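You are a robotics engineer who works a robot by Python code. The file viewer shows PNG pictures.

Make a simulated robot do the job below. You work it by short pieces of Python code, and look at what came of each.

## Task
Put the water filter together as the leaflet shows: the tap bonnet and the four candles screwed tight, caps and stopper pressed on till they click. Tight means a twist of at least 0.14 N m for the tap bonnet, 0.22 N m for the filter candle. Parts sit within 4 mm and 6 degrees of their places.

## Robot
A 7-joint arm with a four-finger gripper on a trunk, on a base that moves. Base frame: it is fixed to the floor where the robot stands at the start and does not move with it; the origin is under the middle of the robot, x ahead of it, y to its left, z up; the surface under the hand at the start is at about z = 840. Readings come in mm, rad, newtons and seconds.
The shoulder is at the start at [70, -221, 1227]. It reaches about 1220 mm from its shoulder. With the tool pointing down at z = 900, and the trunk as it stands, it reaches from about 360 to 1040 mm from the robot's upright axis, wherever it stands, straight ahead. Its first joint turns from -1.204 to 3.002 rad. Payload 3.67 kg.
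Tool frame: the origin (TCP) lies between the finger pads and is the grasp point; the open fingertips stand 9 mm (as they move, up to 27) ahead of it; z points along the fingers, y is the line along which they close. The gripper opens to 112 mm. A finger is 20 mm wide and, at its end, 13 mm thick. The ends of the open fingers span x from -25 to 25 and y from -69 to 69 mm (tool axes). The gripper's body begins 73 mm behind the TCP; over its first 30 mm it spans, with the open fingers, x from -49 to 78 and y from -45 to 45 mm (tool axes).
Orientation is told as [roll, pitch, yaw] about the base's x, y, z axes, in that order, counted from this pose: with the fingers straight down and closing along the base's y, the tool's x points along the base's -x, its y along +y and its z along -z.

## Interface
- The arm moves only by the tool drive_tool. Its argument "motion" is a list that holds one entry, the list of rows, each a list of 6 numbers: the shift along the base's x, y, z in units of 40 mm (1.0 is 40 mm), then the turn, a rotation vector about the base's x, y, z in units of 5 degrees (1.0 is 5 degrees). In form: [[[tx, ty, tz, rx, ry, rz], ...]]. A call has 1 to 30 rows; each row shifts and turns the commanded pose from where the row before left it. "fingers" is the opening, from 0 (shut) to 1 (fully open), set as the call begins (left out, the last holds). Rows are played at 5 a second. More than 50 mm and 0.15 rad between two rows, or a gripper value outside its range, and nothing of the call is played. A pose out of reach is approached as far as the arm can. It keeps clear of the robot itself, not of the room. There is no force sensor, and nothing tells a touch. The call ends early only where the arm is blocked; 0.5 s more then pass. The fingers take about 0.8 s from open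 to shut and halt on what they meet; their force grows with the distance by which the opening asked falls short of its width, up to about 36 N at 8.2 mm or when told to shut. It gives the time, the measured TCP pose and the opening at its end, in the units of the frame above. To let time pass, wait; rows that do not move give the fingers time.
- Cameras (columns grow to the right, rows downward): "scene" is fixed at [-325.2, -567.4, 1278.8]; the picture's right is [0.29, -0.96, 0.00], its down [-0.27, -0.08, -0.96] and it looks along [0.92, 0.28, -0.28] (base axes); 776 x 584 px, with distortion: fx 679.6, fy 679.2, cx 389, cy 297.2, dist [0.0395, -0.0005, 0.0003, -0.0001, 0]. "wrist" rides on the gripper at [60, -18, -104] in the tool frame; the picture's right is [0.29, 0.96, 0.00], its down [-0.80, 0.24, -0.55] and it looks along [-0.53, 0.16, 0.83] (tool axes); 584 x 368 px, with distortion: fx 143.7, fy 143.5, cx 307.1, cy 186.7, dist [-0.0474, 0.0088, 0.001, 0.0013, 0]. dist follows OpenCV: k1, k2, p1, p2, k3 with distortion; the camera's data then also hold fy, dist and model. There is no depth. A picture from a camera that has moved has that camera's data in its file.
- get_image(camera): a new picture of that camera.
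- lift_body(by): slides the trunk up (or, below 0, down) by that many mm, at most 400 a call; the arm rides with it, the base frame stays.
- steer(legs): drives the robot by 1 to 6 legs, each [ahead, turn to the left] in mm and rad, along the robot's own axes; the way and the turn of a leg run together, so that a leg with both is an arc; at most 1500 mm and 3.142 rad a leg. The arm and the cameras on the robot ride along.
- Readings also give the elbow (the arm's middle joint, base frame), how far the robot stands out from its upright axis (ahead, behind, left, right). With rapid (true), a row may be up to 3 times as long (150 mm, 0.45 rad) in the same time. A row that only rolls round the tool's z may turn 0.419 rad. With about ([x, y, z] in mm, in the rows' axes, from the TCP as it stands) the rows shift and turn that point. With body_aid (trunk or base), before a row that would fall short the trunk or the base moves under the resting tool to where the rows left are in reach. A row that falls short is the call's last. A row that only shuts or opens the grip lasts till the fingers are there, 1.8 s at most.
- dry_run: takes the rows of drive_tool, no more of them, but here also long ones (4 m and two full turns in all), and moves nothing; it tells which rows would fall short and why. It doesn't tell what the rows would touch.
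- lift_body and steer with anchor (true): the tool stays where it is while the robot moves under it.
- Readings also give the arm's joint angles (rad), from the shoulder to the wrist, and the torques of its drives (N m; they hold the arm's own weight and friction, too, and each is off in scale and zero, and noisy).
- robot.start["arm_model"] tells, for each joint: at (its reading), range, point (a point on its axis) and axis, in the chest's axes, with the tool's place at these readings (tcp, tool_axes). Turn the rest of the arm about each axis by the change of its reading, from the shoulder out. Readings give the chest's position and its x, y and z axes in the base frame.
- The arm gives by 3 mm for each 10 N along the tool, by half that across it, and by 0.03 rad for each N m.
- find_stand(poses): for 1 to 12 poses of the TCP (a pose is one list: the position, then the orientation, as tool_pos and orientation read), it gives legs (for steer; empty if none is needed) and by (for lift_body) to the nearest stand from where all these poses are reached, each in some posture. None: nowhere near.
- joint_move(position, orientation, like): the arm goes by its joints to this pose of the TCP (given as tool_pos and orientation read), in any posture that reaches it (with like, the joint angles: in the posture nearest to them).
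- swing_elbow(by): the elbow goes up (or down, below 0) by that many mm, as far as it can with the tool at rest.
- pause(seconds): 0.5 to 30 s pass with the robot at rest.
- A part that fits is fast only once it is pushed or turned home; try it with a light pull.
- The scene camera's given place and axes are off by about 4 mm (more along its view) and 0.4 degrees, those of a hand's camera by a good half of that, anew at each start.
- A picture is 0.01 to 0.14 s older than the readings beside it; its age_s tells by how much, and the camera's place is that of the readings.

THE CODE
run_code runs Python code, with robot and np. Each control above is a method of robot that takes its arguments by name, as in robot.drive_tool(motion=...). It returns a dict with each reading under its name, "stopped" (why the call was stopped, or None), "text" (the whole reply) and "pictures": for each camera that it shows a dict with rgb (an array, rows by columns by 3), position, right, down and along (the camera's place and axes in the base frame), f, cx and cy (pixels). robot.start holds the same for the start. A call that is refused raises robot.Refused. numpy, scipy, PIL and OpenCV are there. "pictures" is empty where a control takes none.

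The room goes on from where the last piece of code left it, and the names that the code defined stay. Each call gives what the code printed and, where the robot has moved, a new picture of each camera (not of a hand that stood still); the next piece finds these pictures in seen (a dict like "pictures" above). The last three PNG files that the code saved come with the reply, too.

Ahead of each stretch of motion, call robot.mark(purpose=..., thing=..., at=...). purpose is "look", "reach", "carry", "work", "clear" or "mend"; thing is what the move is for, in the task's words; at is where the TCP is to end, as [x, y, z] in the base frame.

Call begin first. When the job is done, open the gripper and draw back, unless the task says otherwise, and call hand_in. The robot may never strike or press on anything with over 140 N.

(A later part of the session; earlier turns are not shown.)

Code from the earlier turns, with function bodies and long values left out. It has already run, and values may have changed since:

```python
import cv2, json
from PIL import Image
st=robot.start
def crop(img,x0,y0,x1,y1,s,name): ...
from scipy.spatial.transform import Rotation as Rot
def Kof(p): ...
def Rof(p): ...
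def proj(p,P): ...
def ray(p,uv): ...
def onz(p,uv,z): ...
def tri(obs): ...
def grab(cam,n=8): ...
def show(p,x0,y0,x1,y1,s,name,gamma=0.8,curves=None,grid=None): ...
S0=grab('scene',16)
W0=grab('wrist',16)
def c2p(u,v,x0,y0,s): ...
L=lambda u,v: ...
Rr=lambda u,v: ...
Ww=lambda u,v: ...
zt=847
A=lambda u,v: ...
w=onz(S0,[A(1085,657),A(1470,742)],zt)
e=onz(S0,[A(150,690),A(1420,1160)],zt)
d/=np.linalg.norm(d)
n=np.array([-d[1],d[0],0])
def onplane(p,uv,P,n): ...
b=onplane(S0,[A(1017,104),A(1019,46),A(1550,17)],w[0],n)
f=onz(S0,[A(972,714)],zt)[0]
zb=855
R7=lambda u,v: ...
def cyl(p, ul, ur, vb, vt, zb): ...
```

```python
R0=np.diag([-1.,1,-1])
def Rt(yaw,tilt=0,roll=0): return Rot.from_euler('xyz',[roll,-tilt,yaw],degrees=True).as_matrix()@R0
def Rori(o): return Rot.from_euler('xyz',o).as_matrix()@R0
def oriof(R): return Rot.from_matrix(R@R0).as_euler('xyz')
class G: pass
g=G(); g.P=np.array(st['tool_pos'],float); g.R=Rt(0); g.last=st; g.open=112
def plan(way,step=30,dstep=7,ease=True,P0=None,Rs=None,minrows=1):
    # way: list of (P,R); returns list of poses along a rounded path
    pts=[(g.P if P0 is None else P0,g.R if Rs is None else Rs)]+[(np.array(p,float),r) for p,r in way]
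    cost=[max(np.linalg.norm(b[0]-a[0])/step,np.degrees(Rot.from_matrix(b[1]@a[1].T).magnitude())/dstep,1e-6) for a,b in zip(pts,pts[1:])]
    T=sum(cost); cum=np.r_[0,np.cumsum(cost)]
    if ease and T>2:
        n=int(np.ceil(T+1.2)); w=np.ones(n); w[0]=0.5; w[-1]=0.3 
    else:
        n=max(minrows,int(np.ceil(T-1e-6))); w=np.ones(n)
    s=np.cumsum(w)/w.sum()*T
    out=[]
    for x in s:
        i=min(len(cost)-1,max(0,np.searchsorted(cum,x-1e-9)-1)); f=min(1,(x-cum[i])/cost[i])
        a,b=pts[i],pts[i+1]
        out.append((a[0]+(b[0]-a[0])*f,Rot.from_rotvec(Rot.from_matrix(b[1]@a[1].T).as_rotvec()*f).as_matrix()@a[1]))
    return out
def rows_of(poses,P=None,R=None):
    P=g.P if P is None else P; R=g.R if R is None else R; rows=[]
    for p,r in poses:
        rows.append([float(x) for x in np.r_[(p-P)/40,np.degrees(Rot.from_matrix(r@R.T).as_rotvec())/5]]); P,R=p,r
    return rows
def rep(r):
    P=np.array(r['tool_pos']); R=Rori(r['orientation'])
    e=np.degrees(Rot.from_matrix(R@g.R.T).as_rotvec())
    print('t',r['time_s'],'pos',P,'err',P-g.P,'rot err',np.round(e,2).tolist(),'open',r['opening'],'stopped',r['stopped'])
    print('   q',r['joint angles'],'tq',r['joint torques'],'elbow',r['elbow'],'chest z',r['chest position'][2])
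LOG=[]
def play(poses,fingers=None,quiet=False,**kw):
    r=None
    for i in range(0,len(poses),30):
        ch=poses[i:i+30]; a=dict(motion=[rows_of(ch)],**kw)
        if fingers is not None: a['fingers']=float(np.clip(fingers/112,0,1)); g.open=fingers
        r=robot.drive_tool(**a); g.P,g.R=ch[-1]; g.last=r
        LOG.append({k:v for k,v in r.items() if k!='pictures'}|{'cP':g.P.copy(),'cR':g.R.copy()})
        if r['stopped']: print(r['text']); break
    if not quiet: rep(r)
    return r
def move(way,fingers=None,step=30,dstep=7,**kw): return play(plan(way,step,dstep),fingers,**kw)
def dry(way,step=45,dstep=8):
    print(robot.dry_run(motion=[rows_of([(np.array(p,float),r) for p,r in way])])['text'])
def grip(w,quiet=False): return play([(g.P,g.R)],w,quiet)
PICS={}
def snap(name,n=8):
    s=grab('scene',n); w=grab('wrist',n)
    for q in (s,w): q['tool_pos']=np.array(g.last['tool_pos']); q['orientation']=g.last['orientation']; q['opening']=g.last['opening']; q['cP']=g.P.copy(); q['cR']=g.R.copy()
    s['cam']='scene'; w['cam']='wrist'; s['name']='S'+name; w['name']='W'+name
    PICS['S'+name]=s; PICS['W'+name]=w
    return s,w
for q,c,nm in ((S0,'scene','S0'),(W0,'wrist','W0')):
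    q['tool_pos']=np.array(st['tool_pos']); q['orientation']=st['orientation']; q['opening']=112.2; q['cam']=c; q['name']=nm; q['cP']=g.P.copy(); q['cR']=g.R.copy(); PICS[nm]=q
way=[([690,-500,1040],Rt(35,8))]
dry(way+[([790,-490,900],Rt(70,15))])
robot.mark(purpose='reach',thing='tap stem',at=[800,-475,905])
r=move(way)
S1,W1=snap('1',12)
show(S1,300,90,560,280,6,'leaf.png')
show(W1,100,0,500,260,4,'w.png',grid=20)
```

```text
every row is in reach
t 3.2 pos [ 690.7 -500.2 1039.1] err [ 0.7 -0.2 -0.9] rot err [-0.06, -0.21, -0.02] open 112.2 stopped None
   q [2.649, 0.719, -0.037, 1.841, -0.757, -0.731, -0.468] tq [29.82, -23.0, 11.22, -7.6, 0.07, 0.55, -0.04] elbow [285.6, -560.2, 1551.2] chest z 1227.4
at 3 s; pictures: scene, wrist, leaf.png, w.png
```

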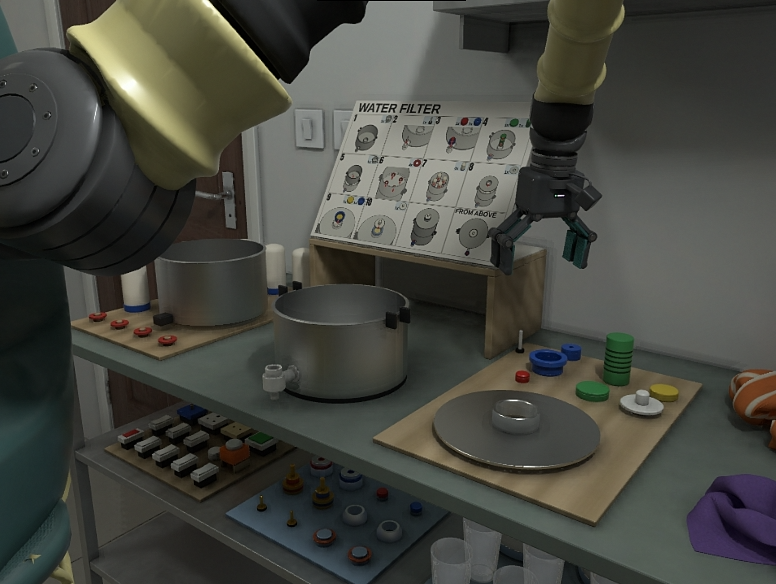

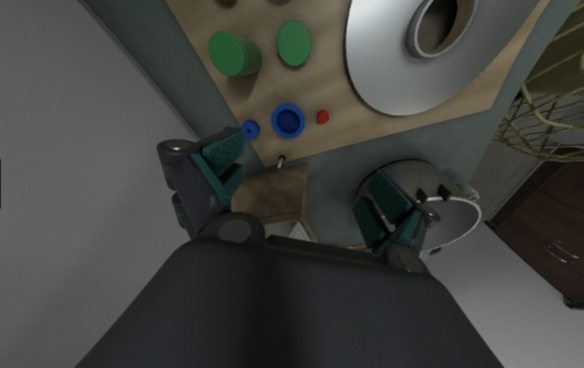

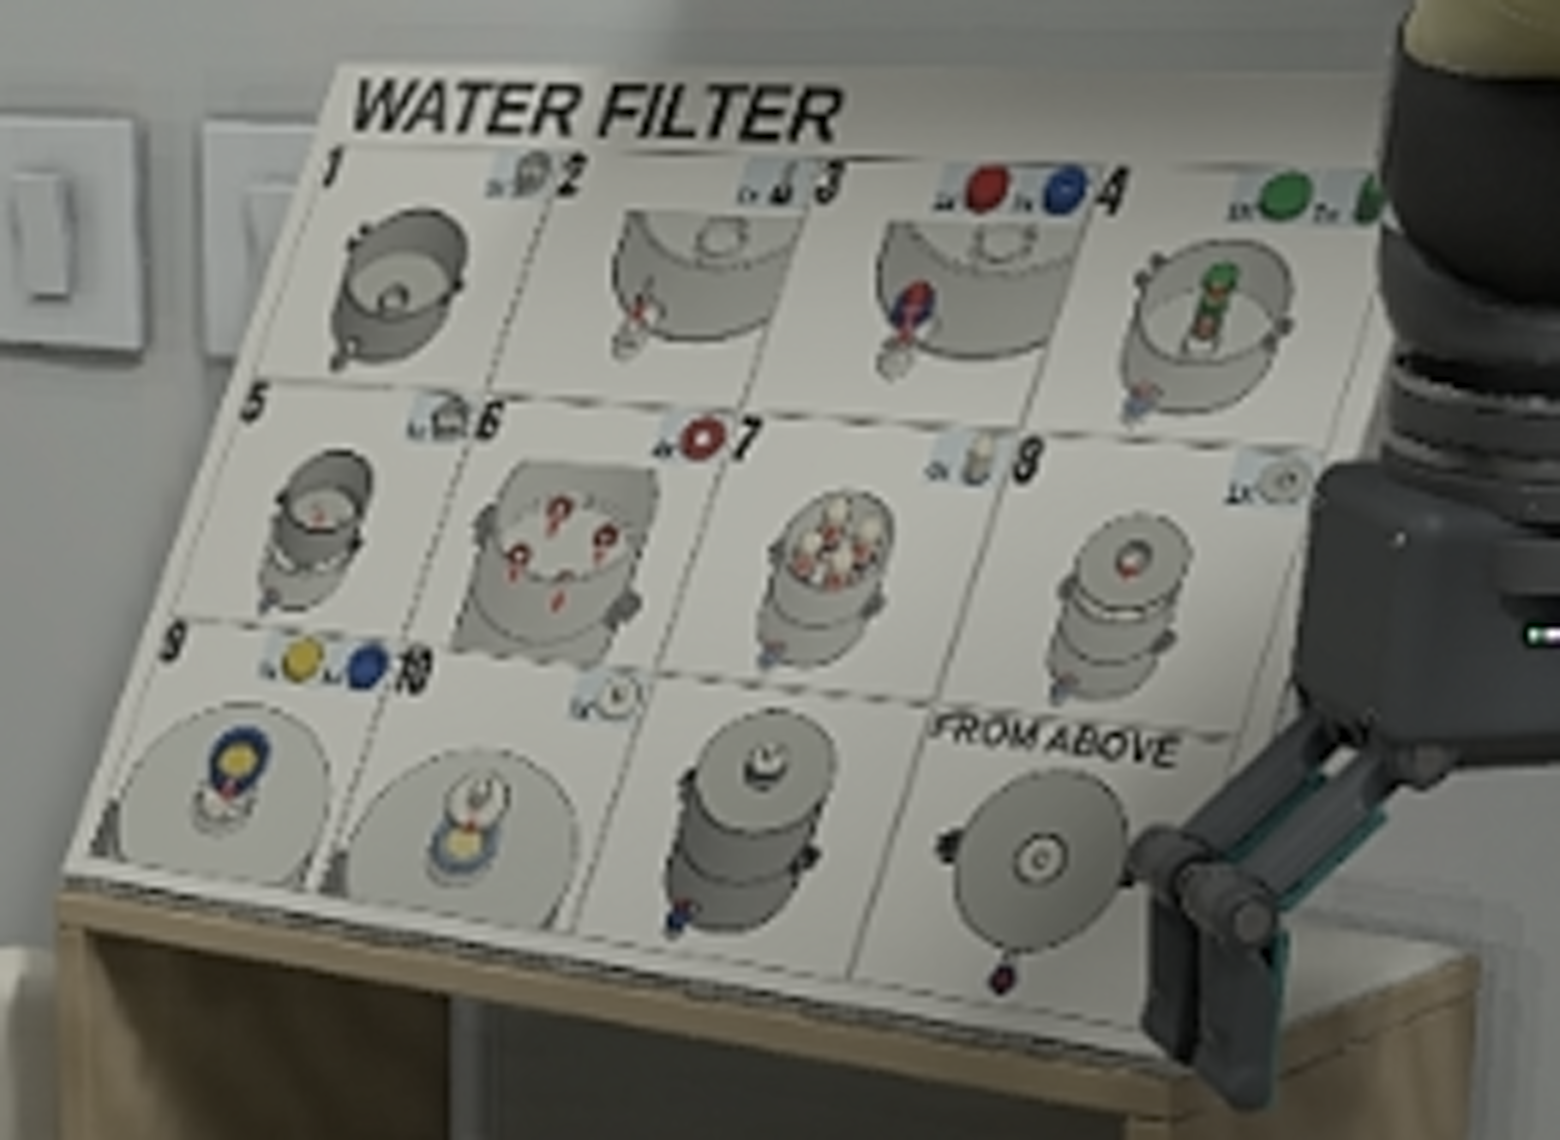

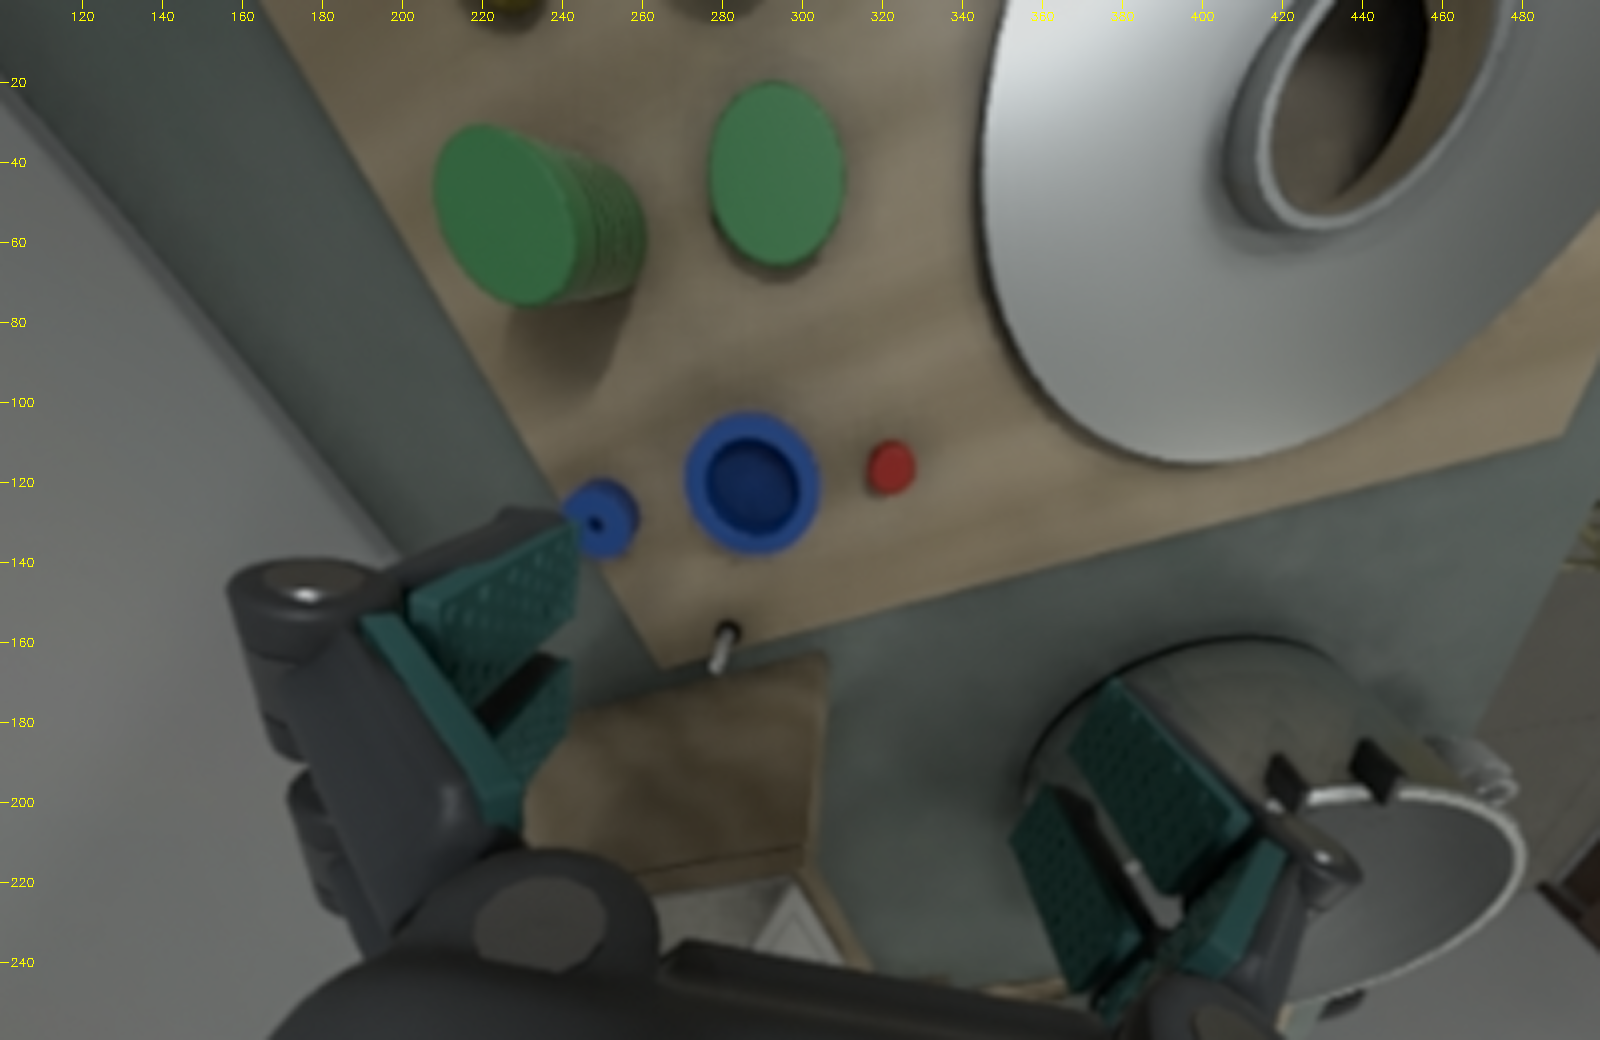

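```python
src=np.float32([c2p(338,65,300,90,6),c2p(1472,75,300,90,6),c2p(1180,1060,300,90,6),c2p(63,880,300,90,6)])
H=cv2.getPerspectiveTransform(src,np.float32([[0,0],[1600,0],[1600,1300],[0,1300]]))
m=S1['rgb'].copy(); m[:,470:]=S0['rgb'][:,470:]
a=cv2.warpPerspective(m,H,(1600,1300),flags=cv2.INTER_CUBIC); Image.fromarray((255*np.clip(a/190,0,1)).astype(np.uint8)).save('leaf.png')

from scipy.ndimage import map_coordinates, gaussian_filter
# ---- model store
PAR={}; SIG={}; PRI={}
def par(n,v,s=None):
    PAR[n]=float(v); PRI[n]=float(v); SIG[n]=s
for i in range(3):
    par(f'wp{i}',0,2.5); par(f'wr{i}',0,0.005); par(f'sp{i}',0,5); par(f'sr{i}',0,0.007)
def V(pre,P=None):
    P=PAR if P is None else P
    return np.array([P.get(f'{pre}{i}',0.) for i in range(3)])
def toolpose(name,P=None):
    k=name[1:]; q=PICS[name]; R=Rori(q['orientation']); T=np.array(q['tool_pos'],float)
    dR=Rot.from_rotvec(V(f'n{k}r',P)).as_matrix()
    return T+V(f'n{k}p',P),dR@R
def cam(name,P=None):
    q=PICS[name]; c={k:q[k] for k in ('f','fy','cx','cy','dist','rgb')}; Rc=Rof(q)
    if q['cam']=='scene':
        c['position']=q['position']+V('sp',P); Rc=Rc@Rot.from_rotvec(V('sr',P)).as_matrix().T
    else:
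        T,R=toolpose(name,P)
        c['position']=T+R@(WP+V('wp',P)); Rc=WR@Rot.from_rotvec(V('wr',P)).as_matrix().T@R.T
    c['right'],c['down'],c['along']=Rc
    return c
for q in (W0,W1):
    R=Rori(q['orientation']); print(R.T@(q['position']-q['tool_pos']), np.round(Rof(q)@R,4).tolist())
```

```text
[  59.1  -19.  -102.3] [[0.2876, 0.9578, -0.001], [-0.7974, 0.2389, -0.5542], [-0.5306, 0.1602, 0.8324]]
[  59.9  -17.6 -104.2] [[0.2883, 0.9576, -0.0015], [-0.7978, 0.2393, -0.5533], [-0.5295, 0.1607, 0.833]]
at 3 s; pictures: leaf.png
```

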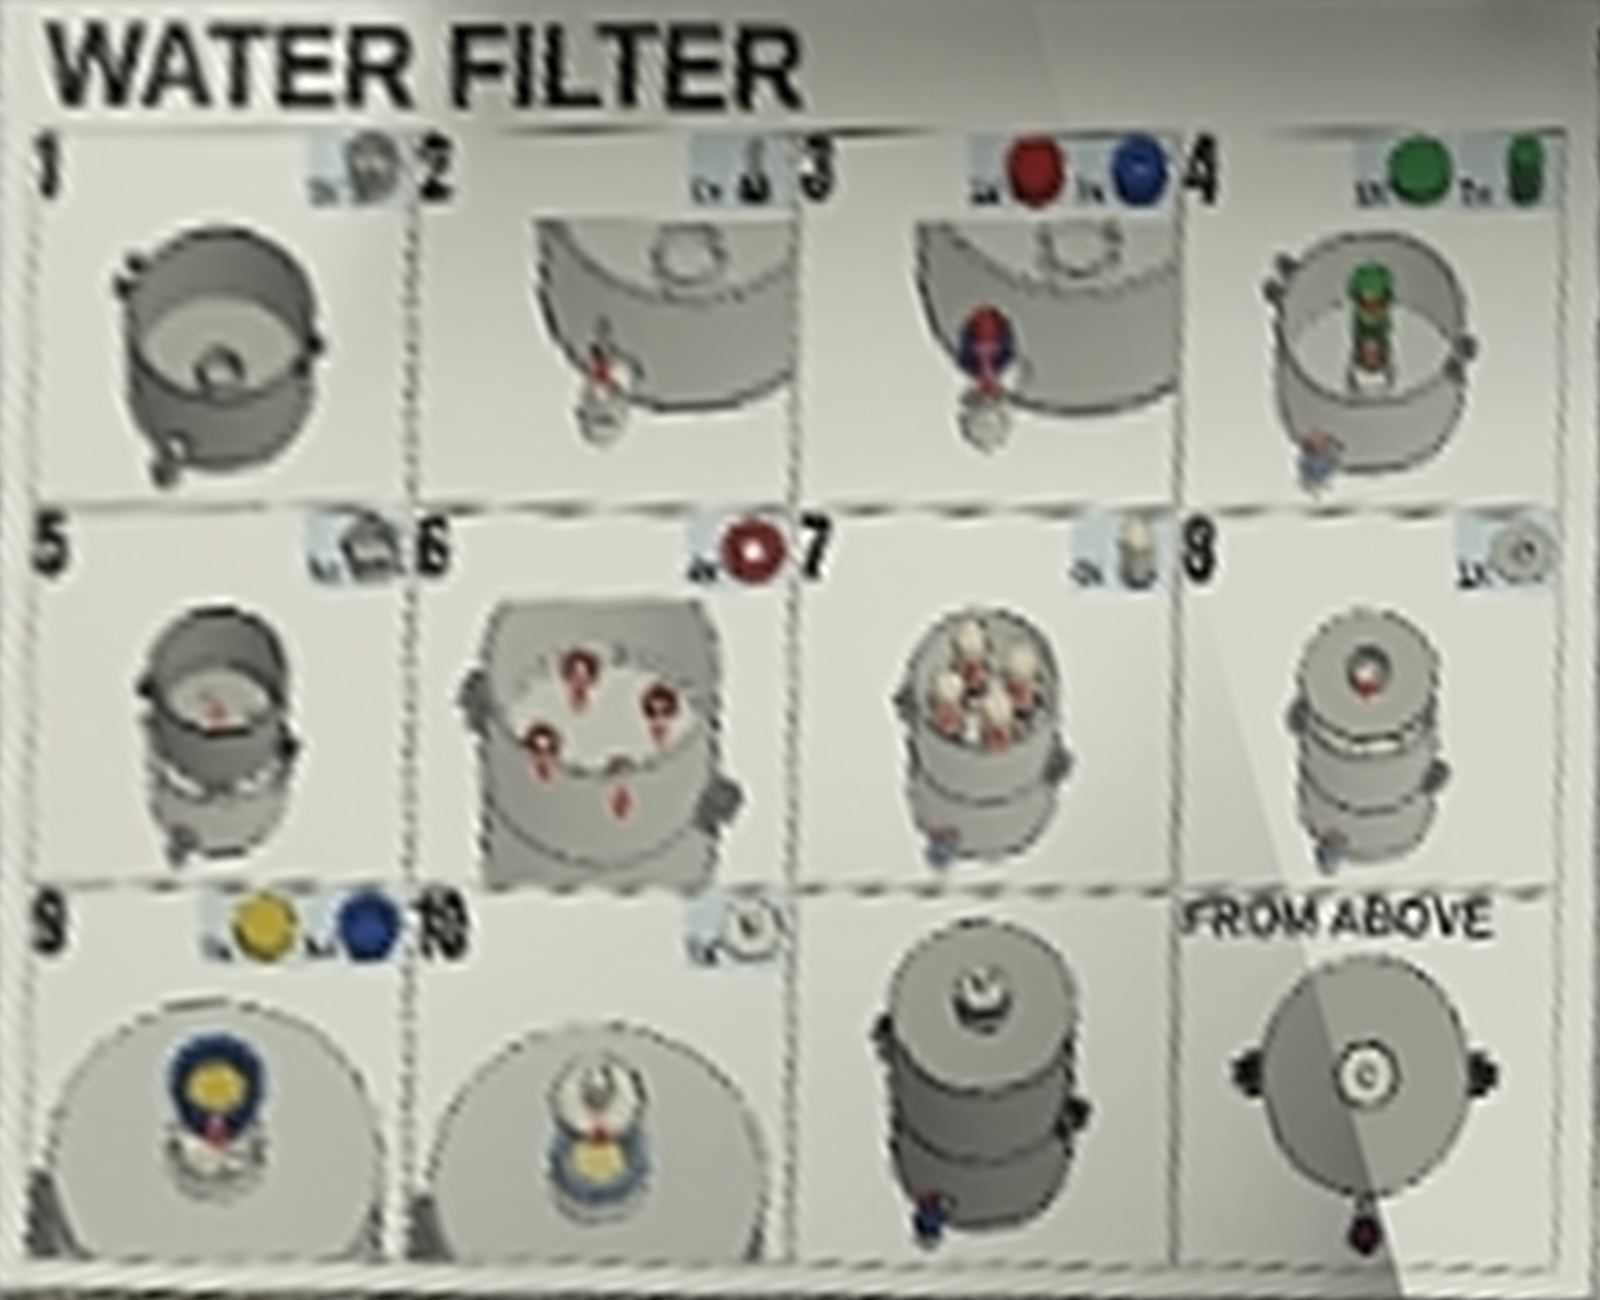

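```python
WP=np.array([60.,-18,-104]); al=np.array([-60,18,94.]); al/=np.linalg.norm(al); rt=np.array([18,60,0.]); rt/=np.linalg.norm(rt); WR=np.array([rt,np.cross(al,rt),al])
def implied(k):
    q=PICS['W'+k]; R=Rof(q).T@WR; return q['position']-R@WP,R
def basepose(k):
    q=PICS['W'+k]
    if 'bp' not in q:
        T1,R1=implied(k); T2,R2=np.array(q['tool_pos'],float),Rori(q['orientation'])
        q['bp']=((T1+T2)/2,Rot.from_matrix([R1,R2]).mean().as_matrix())
    return q['bp']
def toolpose(name,P=None):
    k=name[1:]; T,R=basepose(k)
    return T+V(f'n{k}p',P),Rot.from_rotvec(V(f'n{k}r',P)).as_matrix()@R
def addnoise(k):
    for i in range(3): par(f'n{k}p{i}',0,0.5); par(f'n{k}r{i}',0,0.0012)
for k in '01':
    addnoise(k); T,R=implied(k); print(T,PICS['W'+k]['tool_pos'],PICS['W'+k]['cP'],np.degrees(Rot.from_matrix(R@PICS['W'+k]['cR'].T).as_rotvec()).round(2).tolist())
OBS=[]
def val(x,P):
    if isinstance(x,str): return P[x]
    if isinstance(x,tuple): return sum(val(y,P) for y in x)
    return x
def names(x):
    if isinstance(x,str): return [x]
    if isinstance(x,(tuple,list)): return [n for y in x for n in names(y)]
    return []
def framecam(c,name,frame,P):
    if frame!='tool': return c
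    T,R=toolpose(name,P); d=dict(c); d['position']=R.T@(c['position']-T)
    for k in ('right','down','along'): d[k]=R.T@c[k]
    return d
def resid(o,P,cams):
    c=framecam(cams[o['pic']],o['pic'],o.get('frame'),P); v=[val(x,P) for x in o['m']]
    if o['t']=='pt': return ((proj(c,[v])[0]-o['uv'])/o['s'])
    if 'rc' not in o: o['rc']=ray(c,o['uv'])@Rof(c).T
    d=o['rc']@Rof(c)
    if o['t']=='circ':
        X=c['position']+d*((v[2]-c['position'][2])/d[:,2])[:,None]; th=np.arctan2(X[:,1]-v[1],X[:,0]-v[0])
        f=lambda t:np.stack([v[0]+v[3]*np.cos(t),v[1]+v[3]*np.sin(t),v[2]+0*t],1)
        a=proj(c,f(th)); b=proj(c,f(th+1e-3))-a; b/=np.linalg.norm(b,axis=1,keepdims=True); e=o['uv']-a
        return (e[:,0]*b[:,1]-e[:,1]*b[:,0])/o['s']
    if o['t']=='sil':   # m: x,y,r
        h=d[:,:2]/np.linalg.norm(d[:,:2],axis=1,keepdims=True); w=np.array(v[:2])-c['position'][:2]
        off=h[:,0]*w[1]-h[:,1]*w[0]; dist=(h@w)/np.linalg.norm(d[:,:2],axis=1)
        return (np.abs(off)-v[2])*c['f']/(dist*o['rc'][:,2])/o['s']
def solve(free=None,obs=None,verbose=True,loss='soft_l1'):
    obs=OBS if obs is None else obs
    pics=sorted({o['pic'] for o in obs})
    if free is None:
        free=set(n for o in obs for n in names(o['m']))|{f'{a}{i}' for a in('wp','wr','sp','sr') for i in range(3)}
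        for o in obs:
            if o['pic'][0]=='W' or o.get('frame')=='tool':
                free|={f"n{o['pic'][1:]}{a}{i}" for a in 'pr' for i in range(3)}
    free=sorted(n for n in free if n in PAR and SIG[n]!=0)
    sc=np.array([0.002 if (n[:2] in('wr','sr') or (n[0]=='n' and n[-2]=='r' and n[-1] in '012')) else 1. for n in free])
    x0=np.array([PAR[n] for n in free])
    def dep(o,n):
        if n in names(o['m']): return True
        if n[:2] in('wp','wr') and len(n)==3: return o['pic'][0]=='W'
        if n[:2] in('sp','sr') and len(n)==3: return o['pic'][0]=='S'
        return n[:-2]=='n'+o['pic'][1:] and (o['pic'][0]=='W' or o.get('frame')=='tool')
    D=[[i for i,o in enumerate(obs) if dep(o,n)] for n in free]
    P=dict(PAR); sig=np.array([SIG[n] or 300. for n in free]); pri=np.array([PRI[n] for n in free]); x=x0.copy()
    for it in range(12):
        P.update(zip(free,x)); cams={p:cam(p,P) for p in pics}
        rs=[resid(o,P,cams) for o in obs]; ix=np.r_[0,np.cumsum([len(r) for r in rs])]; r=np.concatenate(rs)
        J=np.zeros((len(r),len(free)))
        for j,n in enumerate(free):
            h=sc[j]*1e-3; P[n]+=h
            iscam=n not in {m for i in D[j] for m in names(obs[i]['m'])}
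            cm={p:cam(p,P) for p in {obs[i]['pic'] for i in D[j]}} if iscam else cams
            for i in D[j]: J[ix[i]:ix[i+1],j]=(resid(obs[i],P,cm)-rs[i])/h
            P[n]-=h
        px=np.concatenate([np.abs(q)*o['s']/o.get('c',0.5) for q,o in zip(rs,obs)])
        w=1/np.sqrt(1+px**2) if it<3 else 1/(1+px**2)
        Hh=J.T@(J*w[:,None])+np.diag(1/sig**2); dx=-np.linalg.solve(Hh,J.T@(r*w)+(x-pri)/sig**2); x+=dx
        if it>3 and np.abs(dx/sc).max()<0.01: break
    PAR.update(zip(free,map(float,x))); sd=dict(zip(free,np.sqrt(np.diag(np.linalg.inv(Hh))))); SD.update(sd)
    if verbose:
        cams={p:cam(p) for p in pics}
        print('; '.join(f"{o['pic']}:{o.get('n','')} {np.sqrt(np.mean((resid(o,PAR,cams)*o['s'])**2)):.2f}" for o in obs))
    return sd
SD={}
def pr(*pre):
    for p in pre: print('  '.join(f"{n}={PAR[n]:.4f}±{SD.get(n,0):.4f}" if n[:2] in('wr','sr') and len(n)==3 else f"{n}={PAR[n]:.2f}±{SD.get(n,0):.2f}" for n in PAR if n.startswith(p)))
def edgepts(c,a,nrm,w,pol=None,thr=4):
    img=c['rgb']; ts=np.arange(-w-1,w+1.01,0.125); out=[]
    Q=a[:,None,:]+nrm[:,None,:]*ts[None,:,None]
    pf=np.stack([map_coordinates(img[...,k],[Q[...,1],Q[...,0]],order=3,mode='nearest') for k in range(3)],-1)
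    gr=(pf[:,8:]-pf[:,:-8]); tt=ts[4:-4]
    if pol is None: gm=np.linalg.norm(gr,axis=2)/1.7
    else:
        pv=np.array([pol]*3,float) if np.isscalar(pol) else np.array(pol,float); gm=gr@pv/np.linalg.norm(pv)/1.7
    Hh,Wd=img.shape[:2]
    for i in range(len(a)):
        if not(2<a[i,0]<Wd-3 and 2<a[i,1]<Hh-3): continue
        y=gm[i]; pk=[j for j in range(1,len(y)-1) if y[j]>=y[j-1] and y[j]>y[j+1] and y[j]>thr and abs(tt[j])<=w]
        if not pk: continue
        j=max(pk,key=lambda j:y[j]); dd=0.5*(y[j-1]-y[j+1])/(y[j-1]-2*y[j]+y[j+1])
        out.append(a[i]+nrm[i]*(tt[j]+dd*0.125))
    return np.array(out).reshape(-1,2)
def cpts(v,th): return np.stack([v[0]+v[3]*np.cos(th),v[1]+v[3]*np.sin(th),v[2]+0*th],1)
def circ(pic,m,arcs=((-180,180),),w=1.5,pol=None,frame=None,n='',s=0.2,thr=4,add=True,ex=None):
    # arcs in degrees, 0 = the side that faces the camera; pol>0: brighter outside
    c=framecam(cam(pic),pic,frame,PAR); v=[val(x,PAR) for x in m]; a0=np.arctan2(c['position'][1]-v[1],c['position'][0]-v[0]); uv=[]
    for lo,hi in arcs:
        t=a0+np.radians(np.linspace(lo,hi,400)); l=np.r_[0,np.cumsum(np.linalg.norm(np.diff(proj(c,cpts(v,t)),axis=0),axis=1))]
        k=int(np.clip(l[-1]/1.0,4,80)); t=np.interp((np.arange(k)+.5)/k*l[-1],l,t)
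        a=proj(c,cpts(v,t)); b=proj(c,cpts(v,t+1e-3))-a; b/=np.linalg.norm(b,axis=1,keepdims=True); nr=np.stack([b[:,1],-b[:,0]],1)
        o=proj(c,cpts([v[0],v[1],v[2],v[3]+.1],t))-a; nr*=np.sign((o*nr).sum(1))[:,None]
        if ex is not None: kk=~ex(a); a,nr=a[kk],nr[kk]
        if len(a): uv.append(edgepts(c,a,nr,w,pol,thr))
    uv=np.concatenate(uv); o=dict(t='circ',pic=pic,m=list(m),uv=uv,s=s*max(1,np.sqrt(len(uv)/8)),n=n or str(m[3]),frame=frame,c=0.35)
    if add and len(uv): put(o)
    return o
def sil(pic,m,z0,z1,sides=(1,-1),w=1.5,pol=None,frame=None,n='',s=0.2,thr=4,add=True):
    c=framecam(cam(pic),pic,frame,PAR); v=[val(x,PAR) for x in m]; d=c['position'][:2]-v[:2]; a0=np.arctan2(d[1],d[0]); da=np.arccos(v[2]/np.linalg.norm(d)); uv=[]
    for sd in sides:   # +1: right side as the camera sees it
        t=a0+sd*da; e=np.array([np.cos(t),np.sin(t),0]); f=lambda zs:np.array([[v[0],v[1],z] for z in zs])+e*v[2]
        k=int(np.clip(np.linalg.norm(np.diff(proj(c,f([z0,z1])),axis=0)),3,30)); X=f(np.linspace(z0,z1,k)); a=proj(c,X)
        b=proj(c,X+[0,0,.1])-a; b/=np.linalg.norm(b,axis=1,keepdims=True); nr=np.stack([b[:,1],-b[:,0]],1); nr*=np.sign(((proj(c,X+e*.1)-a)*nr).sum(1))[:,None]
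        uv.append(edgepts(c,a,nr,w,pol,thr))
    uv=np.concatenate(uv); o=dict(t='sil',pic=pic,m=list(m),uv=uv,s=s*max(1,np.sqrt(len(uv)/4)),n=n or 'sil'+str(m[2]),frame=frame,c=0.35)
    if add and len(uv): put(o)
    return o
def put(o):
    OBS[:]=[q for q in OBS if not(q['pic']==o['pic'] and q['n']==o['n'])]; OBS.append(o)
def pt(pic,m,uv,s=0.5,frame=None,n=''):
    if isinstance(m,str): n=n or m; m=[m+'.x',m+'.y',m+'.z']
    put(dict(t='pt',pic=pic,m=list(m),uv=np.array(uv,float),s=s,n=n or str(m[2]),frame=frame,c=1.0))
def obj(n,**k):
    for a,b in k.items(): par(n+'.'+a,b)
W4=lambda u,v:c2p(u,v,100,0,4)
obj('bc1',x=429,y=-320); obj('bc2',x=737,y=-745); obj('bc3',x=820,y=-460); par('zb',855); obj('bl1',x=590,y=105)
pt('S0',['bc1.x','bc1.y','zb'],A(746,876),n='bc1'); pt('W0',['bc1.x','bc1.y','zb'],Ww(773,207),n='bc1'); pt('W1',['bc1.x','bc1.y','zb'],W4(1563,434),n='bc1')
pt('S0',['bc2.x','bc2.y','zb'],Rr(1130,294),n='bc2'); pt('W0',['bc2.x','bc2.y','zb'],Ww(72,552),n='bc2')
pt('S0',['bc3.x','bc3.y','zb'],R7(248,195),n='bc3',s=1); pt('W1',['bc3.x','bc3.y','zb'],W4(664,668),n='bc3')
pt('S0',['bl1.x','bl1.y','zb'],L(403,553),n='bl1'); pt('W0',['bl1.x','bl1.y','zb'],Ww(1218,680),n='bl1')
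for n,xyz,ob in [('tap',(490,-153,910),[('S0',c2p(333,315,250,345,14)),('W0',Ww(1033,442))]),
  ('gcap',(650,-586,867),[('S0',R7(718,510)),('W0',Ww(272,480)),('W1',W4(777,178))]),
  ('yel',(675,-686,867),[('S0',R7(1220,521)),('W0',Ww(120,481))]),
  ('cart',(715,-620,928),[('S0',R7(913,156)),('W1',W4(508,219))]),
  ('cup',(728,-516,880),[('S0',R7(409,290)),('W1',W4(752,484))]),
  ('red',(678,-482,866),[('S0',R7(228,412)),('W1',W4(892,467))]),
  ('bon',(798,-550,875),[('S0',R7(569,224)),('W1',W4(596,523))]),
  ('stem',(803,-464,894),[('S0',R7(219,108)),('W1',W4(716,666))]),
  ('st1',(778,-420,847),[('S0',A(978,717)),('W1',W4(828,651))]),
  ('st2',(778,-420,1003),[('S0',c2p(1178,1104,300,90,6)),('W1',W4(799,868))]),
  ('wa1',(641,126,871),[('S0',L(430,472)),('W0',Ww(1206,749))]),('wa2',(666,193,871),[('S0',L(331,438)),('W0',Ww(1245,789))])]:
    obj(n,x=xyz[0],y=xyz[1],z=xyz[2])
    for p,uv in ob: pt(p,n,uv)
solve(); pr('wp','wr','sp','sr','zb','tap','gcap','yel','cart','cup','red','bon','stem','st1','st2','wa','bc','bl')
```

```text
[ 565.7 -292.9 1149.4] [ 564.9 -292.  1151.1] [ 564.9 -292.  1151.1] [-0.01, -0.02, 0.13]
[ 690.3 -499.8 1039.2] [ 690.7 -500.2 1039.1] [ 690. -500. 1040.] [-0.08, -0.1, 0.05]
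S0:bc1 0.08; W0:bc1 0.09; W1:bc1 0.07; S0:bc2 0.01; W0:bc2 0.01; S0:bc3 0.02; W1:bc3 0.01; S0:bl1 0.09; W0:bl1 0.18; S0:tap 0.00; W0:tap 0.01; S0:gcap 0.05; W0:gcap 0.33; W1:gcap 0.12; S0:yel 0.03; W0:yel 0.04; S0:cart 0.24; W1:cart 0.14; S0:cup 0.19; W1:cup 0.19; S0:red 0.20; W1:red 0.22; S0:bon 0.02; W1:bon 0.02; S0:stem 0.04; W1:stem 0.05; S0:st1 0.04; W1:st1 0.05; S0:st2 0.21; W1:st2 2.67; S0:wa1 0.10; W0:wa1 0.16; S0:wa2 0.15; W0:wa2 0.26
wp0=-1.25±1.83  wp1=1.29±1.78  wp2=-0.22±2.30
wr0=0.0005±0.0025  wr1=-0.0037±0.0040  wr2=-0.0023±0.0033
sp0=-1.75±4.28  sp1=-1.04±3.62  sp2=-0.15±3.34
sr0=-0.0035±0.0020  sr1=0.0046±0.0030  sr2=-0.0026±0.0031
zb=849.36±2.78
tap.x=492.17±2.16  tap.y=-151.98±2.06  tap.z=903.68±2.85
gcap.x=650.67±1.88  gcap.y=-591.39±1.93  gcap.z=861.44±2.89
yel.x=677.89±2.50  yel.y=-691.99±2.19  yel.z=860.92±2.90
cart.x=713.44±1.97  cart.y=-625.75±1.99  cart.z=922.85±2.90
cup.x=723.91±2.03  cup.y=-522.15±1.80  cup.z=875.48±3.08
red.x=673.88±1.92  red.y=-487.31±1.78  red.z=861.21±3.00
bon.x=796.65±2.46  bon.y=-554.79±1.87  bon.z=868.96±3.29
stem.x=795.23±2.46  stem.y=-470.46±1.81  stem.z=890.33±3.22
st1.x=763.19±2.31  st1.y=-422.17±1.82  st1.z=844.87±3.24
st2.x=765.17±2.26  st2.y=-426.76±1.89  st2.z=995.05±2.86
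wa1.x=645.55±3.34  wa1.y=129.08±3.57  wa1.z=865.39±3.38  wa2.x=670.40±3.70  wa2.y=196.68±4.08  wa2.z=865.58±3.48
bc1.x=430.74±2.14  bc1.y=-320.94±1.84  bc2.x=746.63±2.78  bc2.y=-753.15±2.39  bc3.x=847.72±2.43  bc3.y=-474.47±1.96
bl1.x=593.25±2.87  bl1.y=108.55±2.89
at 3 s; pictures: none, as the robot has not moved
```

```python
def overlay(pic,box,s,name,extra=None,gamma=0.8,grid=10,obs=None,model=True):
    cur=[]
    for o in (OBS if obs is None else obs):
        if o['pic']!=pic: continue
        c=framecam(cam(pic),pic,o.get('frame'),PAR); v=[val(x,PAR) for x in o['m']]
        if o['t']=='circ' and model: cur.append((proj(c,cpts(v,np.linspace(0,2*np.pi,60))),(255,60,255)))
        if o['t']=='pt': cur.append((proj(c,[v]),(255,60,255)))
        cur.append((o['uv'],(0,255,255)))
    if extra: cur+=extra
    return show(PICS[pic],*box,s,name,gamma=gamma,curves=cur,grid=grid)
def fitc(pic,uv,z):
    X=onz(cam(pic),uv,z); A_=np.c_[2*X[:,:2],np.ones(len(X))]; s=np.linalg.lstsq(A_,(X[:,:2]**2).sum(1),rcond=None)[0]
    return np.array([s[0],s[1],np.sqrt(s[2]+s[0]**2+s[1]**2)])
rimS=[L(848,345),L(1100,418),L(1397,325),L(1130,256),L(950,395),L(1290,272)]
rimW=[Ww(682,660),Ww(850,822),Ww(1058,625),Ww(880,471),Ww(745,527)]
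for z in (965,970,975,980): print(z,fitc('S0',rimS,z),fitc('W0',rimW,z))
lidS=[Rr(54,450),Rr(430,632),Rr(721,500),Rr(340,321),Rr(620,600),Rr(180,572)]
lidW=[Ww(206,130),Ww(480,464),Ww(625,270),Ww(560,55),Ww(300,355)]
for z in (850,855,860,865): print(z,fitc('S0',lidS,z),fitc('W0',lidW,z))
a=show(S0,315,60,450,210,6,None,grid=10,gamma=0.6); b=show(S1,480,135,615,285,6,None,grid=10,gamma=0.6)
Image.fromarray(np.hstack([a,b])).save('g.png')
```

```text
965 [ 632.1 -204.2  106. ] [ 627.8 -204.2  105.7]
970 [ 616.8 -210.   104.3] [ 625.7 -206.   103.9]
975 [ 601.5 -215.8  102.6] [ 623.6 -207.8  102.1]
980 [ 586.2 -221.6  100.9] [ 621.5 -209.6  100.2]
850 [ 522.4 -493.4  110. ] [ 498.1 -498.4  110.1]
855 [ 512.5 -494.3  108.8] [ 498.2 -496.1  108.7]
860 [ 502.6 -495.1  107.5] [ 498.3 -493.8  107.4]
865 [ 492.7 -496.   106.2] [ 498.4 -491.4  106. ]
at 3 s; pictures: g.png
```

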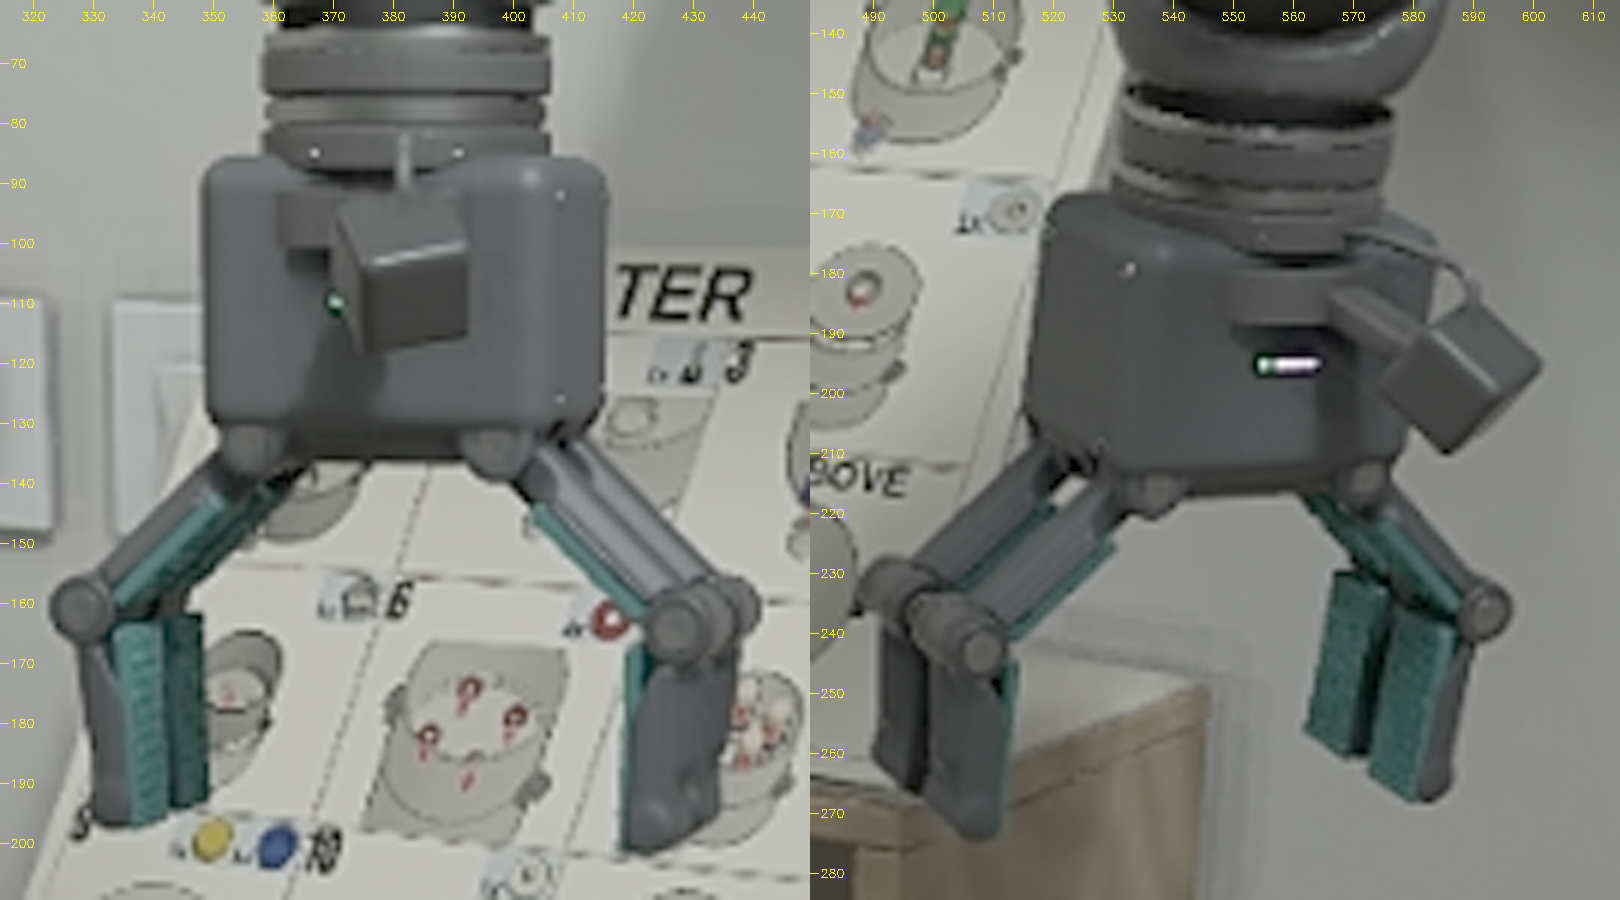

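```python
def val(x,P):
    if isinstance(x,str): return -P[x[1:]] if x[0]=='-' else P[x]
    if isinstance(x,tuple): return sum(val(y,P) for y in x)
    return x
def names(x):
    if isinstance(x,str): return [x.lstrip('-')]
    if isinstance(x,(tuple,list)): return [n for y in x for n in names(y)]
    return []
obj('kn',x=27,y=65,z=-35); obj('led',x=30,y=8,z=-100); par('pad.xo',24.5,0.7); par('pad.xi',5.5,0.7); par('pad.y',56,0.5); par('pad.z',9,0.7)
G0=lambda u,v:c2p(u,v,315,60,6); G1=lambda u,v:c2p(u-810,v,480,135,6)
kp=['kn.x','kn.y','kn.z']; km=['kn.x','-kn.y','kn.z']
pt('S0',kp,G0(81,609),0.3,'tool','kp'); pt('S0',km,G0(677,628),0.3,'tool','km'); pt('S1',kp,G1(984,654),0.3,'tool','kp'); pt('S1',km,G1(1487,608),0.3,'tool','km')
pt('S0','led',G0(335,302),0.3,'tool'); pt('S1','led',G1(1264,364),0.3,'tool')
pt('W1',km,W4(312,580),0.7,'tool','km'); pt('W1',kp,W4(1322,855),1,'tool','kp')
for n,m,uv in [('p1',['pad.xo','-pad.y','pad.z'],W4(577,524)),('p2',['pad.xi','-pad.y','pad.z'],W4(577,608)),('p3',['-pad.xi','-pad.y','pad.z'],W4(569,660)),('p4',['pad.xo','pad.y','pad.z'],W4(1115,678)),('p5',['pad.xi','pad.y','pad.z'],W4(1068,748)),('p6',['-pad.xi','pad.y','pad.z'],W4(1047,785)),('p7',['-pad.xo','pad.y','pad.z'],W4(1010,839))]:
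    pt('W1',m,uv,0.6,'tool',n)
pt('S0',['pad.xo','pad.y','pad.z'],G0(132,827),0.6,'tool','p4'); pt('S0',['-pad.xo','pad.y','pad.z'],G0(208,804),0.6,'tool','p7'); pt('S0',['pad.xo','-pad.y','pad.z'],G0(622,852),0.6,'tool','p1')
pt('S1',['pad.xo','-pad.y','pad.z'],G1(1413,800),0.6,'tool','p1'); pt('S1',['-pad.xo','-pad.y','pad.z'],G1(1306,732),0.6,'tool','p8')
OBS[:]=[o for o in OBS if o['n']!='st2']
solve(); pr('wp','wr','sp','sr','zb','kn','led','pad','tap','stem')
obj('pot',x=626,y=-206,z=967,r=105); obj('lid',x=498,y=-494,z=861,r=107.5); par('lid.zn',882); par('lid.rn',31)
for z in (962,966,970): print(z,fitc('S0',rimS,z),fitc('W0',rimW,z))
show(S0,260,270,425,410,8,'p.png',grid=10,gamma=0.7); show(W0,280,90,400,215,10,'pw.png',grid=10,gamma=0.7)
```

```text
S0:bc1 0.20; W0:bc1 0.22; W1:bc1 0.10; S0:bc2 0.05; W0:bc2 0.11; S0:bc3 0.20; W1:bc3 0.03; S0:bl1 0.08; W0:bl1 0.13; S0:tap 0.18; W0:tap 0.30; S0:gcap 0.08; W0:gcap 0.47; W1:gcap 0.17; S0:yel 0.04; W0:yel 0.06; S0:cart 0.13; W1:cart 0.08; S0:cup 0.28; W1:cup 0.28; S0:red 0.28; W1:red 0.31; S0:bon 0.07; W1:bon 0.07; S0:stem 0.08; W1:stem 0.09; S0:st1 0.03; W1:st1 0.04; S0:wa1 0.11; W0:wa1 0.18; S0:wa2 0.10; W0:wa2 0.17; S0:kp 0.15; S0:km 0.06; S1:kp 0.49; S1:km 0.40; S0:led 0.11; S1:led 0.12; W1:km 0.13; W1:kp 2.37; W1:p1 0.72; W1:p2 1.13; W1:p3 0.11; W1:p4 0.29; W1:p5 0.44; W1:p6 0.36; W1:p7 0.33; S0:p4 0.65; S0:p7 0.46; S0:p1 0.23; S1:p1 0.50; S1:p8 0.32
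wp0=0.61±0.50  wp1=-0.50±0.35  wp2=2.08±0.86
wr0=-0.0016±0.0018  wr1=-0.0071±0.0028  wr2=-0.0029±0.0022
sp0=-3.50±2.60  sp1=-1.06±2.43  sp2=0.89±2.62
sr0=-0.0044±0.0015  sr1=0.0069±0.0025  sr2=-0.0031±0.0024
zb=846.89±1.18
kn.x=25.55±0.50  kn.y=68.74±0.27  kn.z=-40.18±0.80
led.x=28.91±0.87  led.y=6.89±0.40  led.z=-107.25±0.88
pad.xo=24.37±0.33  pad.xi=5.67±0.30  pad.y=56.64±0.29  pad.z=8.85±0.67
tap.x=491.38±1.32  tap.y=-152.26±1.21  tap.z=901.57±1.39
stem.x=796.12±1.95  stem.y=-471.13±1.00  stem.z=887.43±1.73
962 [ 634.1 -203.3  106. ] [ 627.6 -204.9  106.3]
966 [ 622.  -207.9  104.7] [ 625.9 -206.4  104.8]
970 [ 609.9 -212.5  103.4] [ 624.2 -207.9  103.3]
at 3 s; pictures: p.png, pw.png
```

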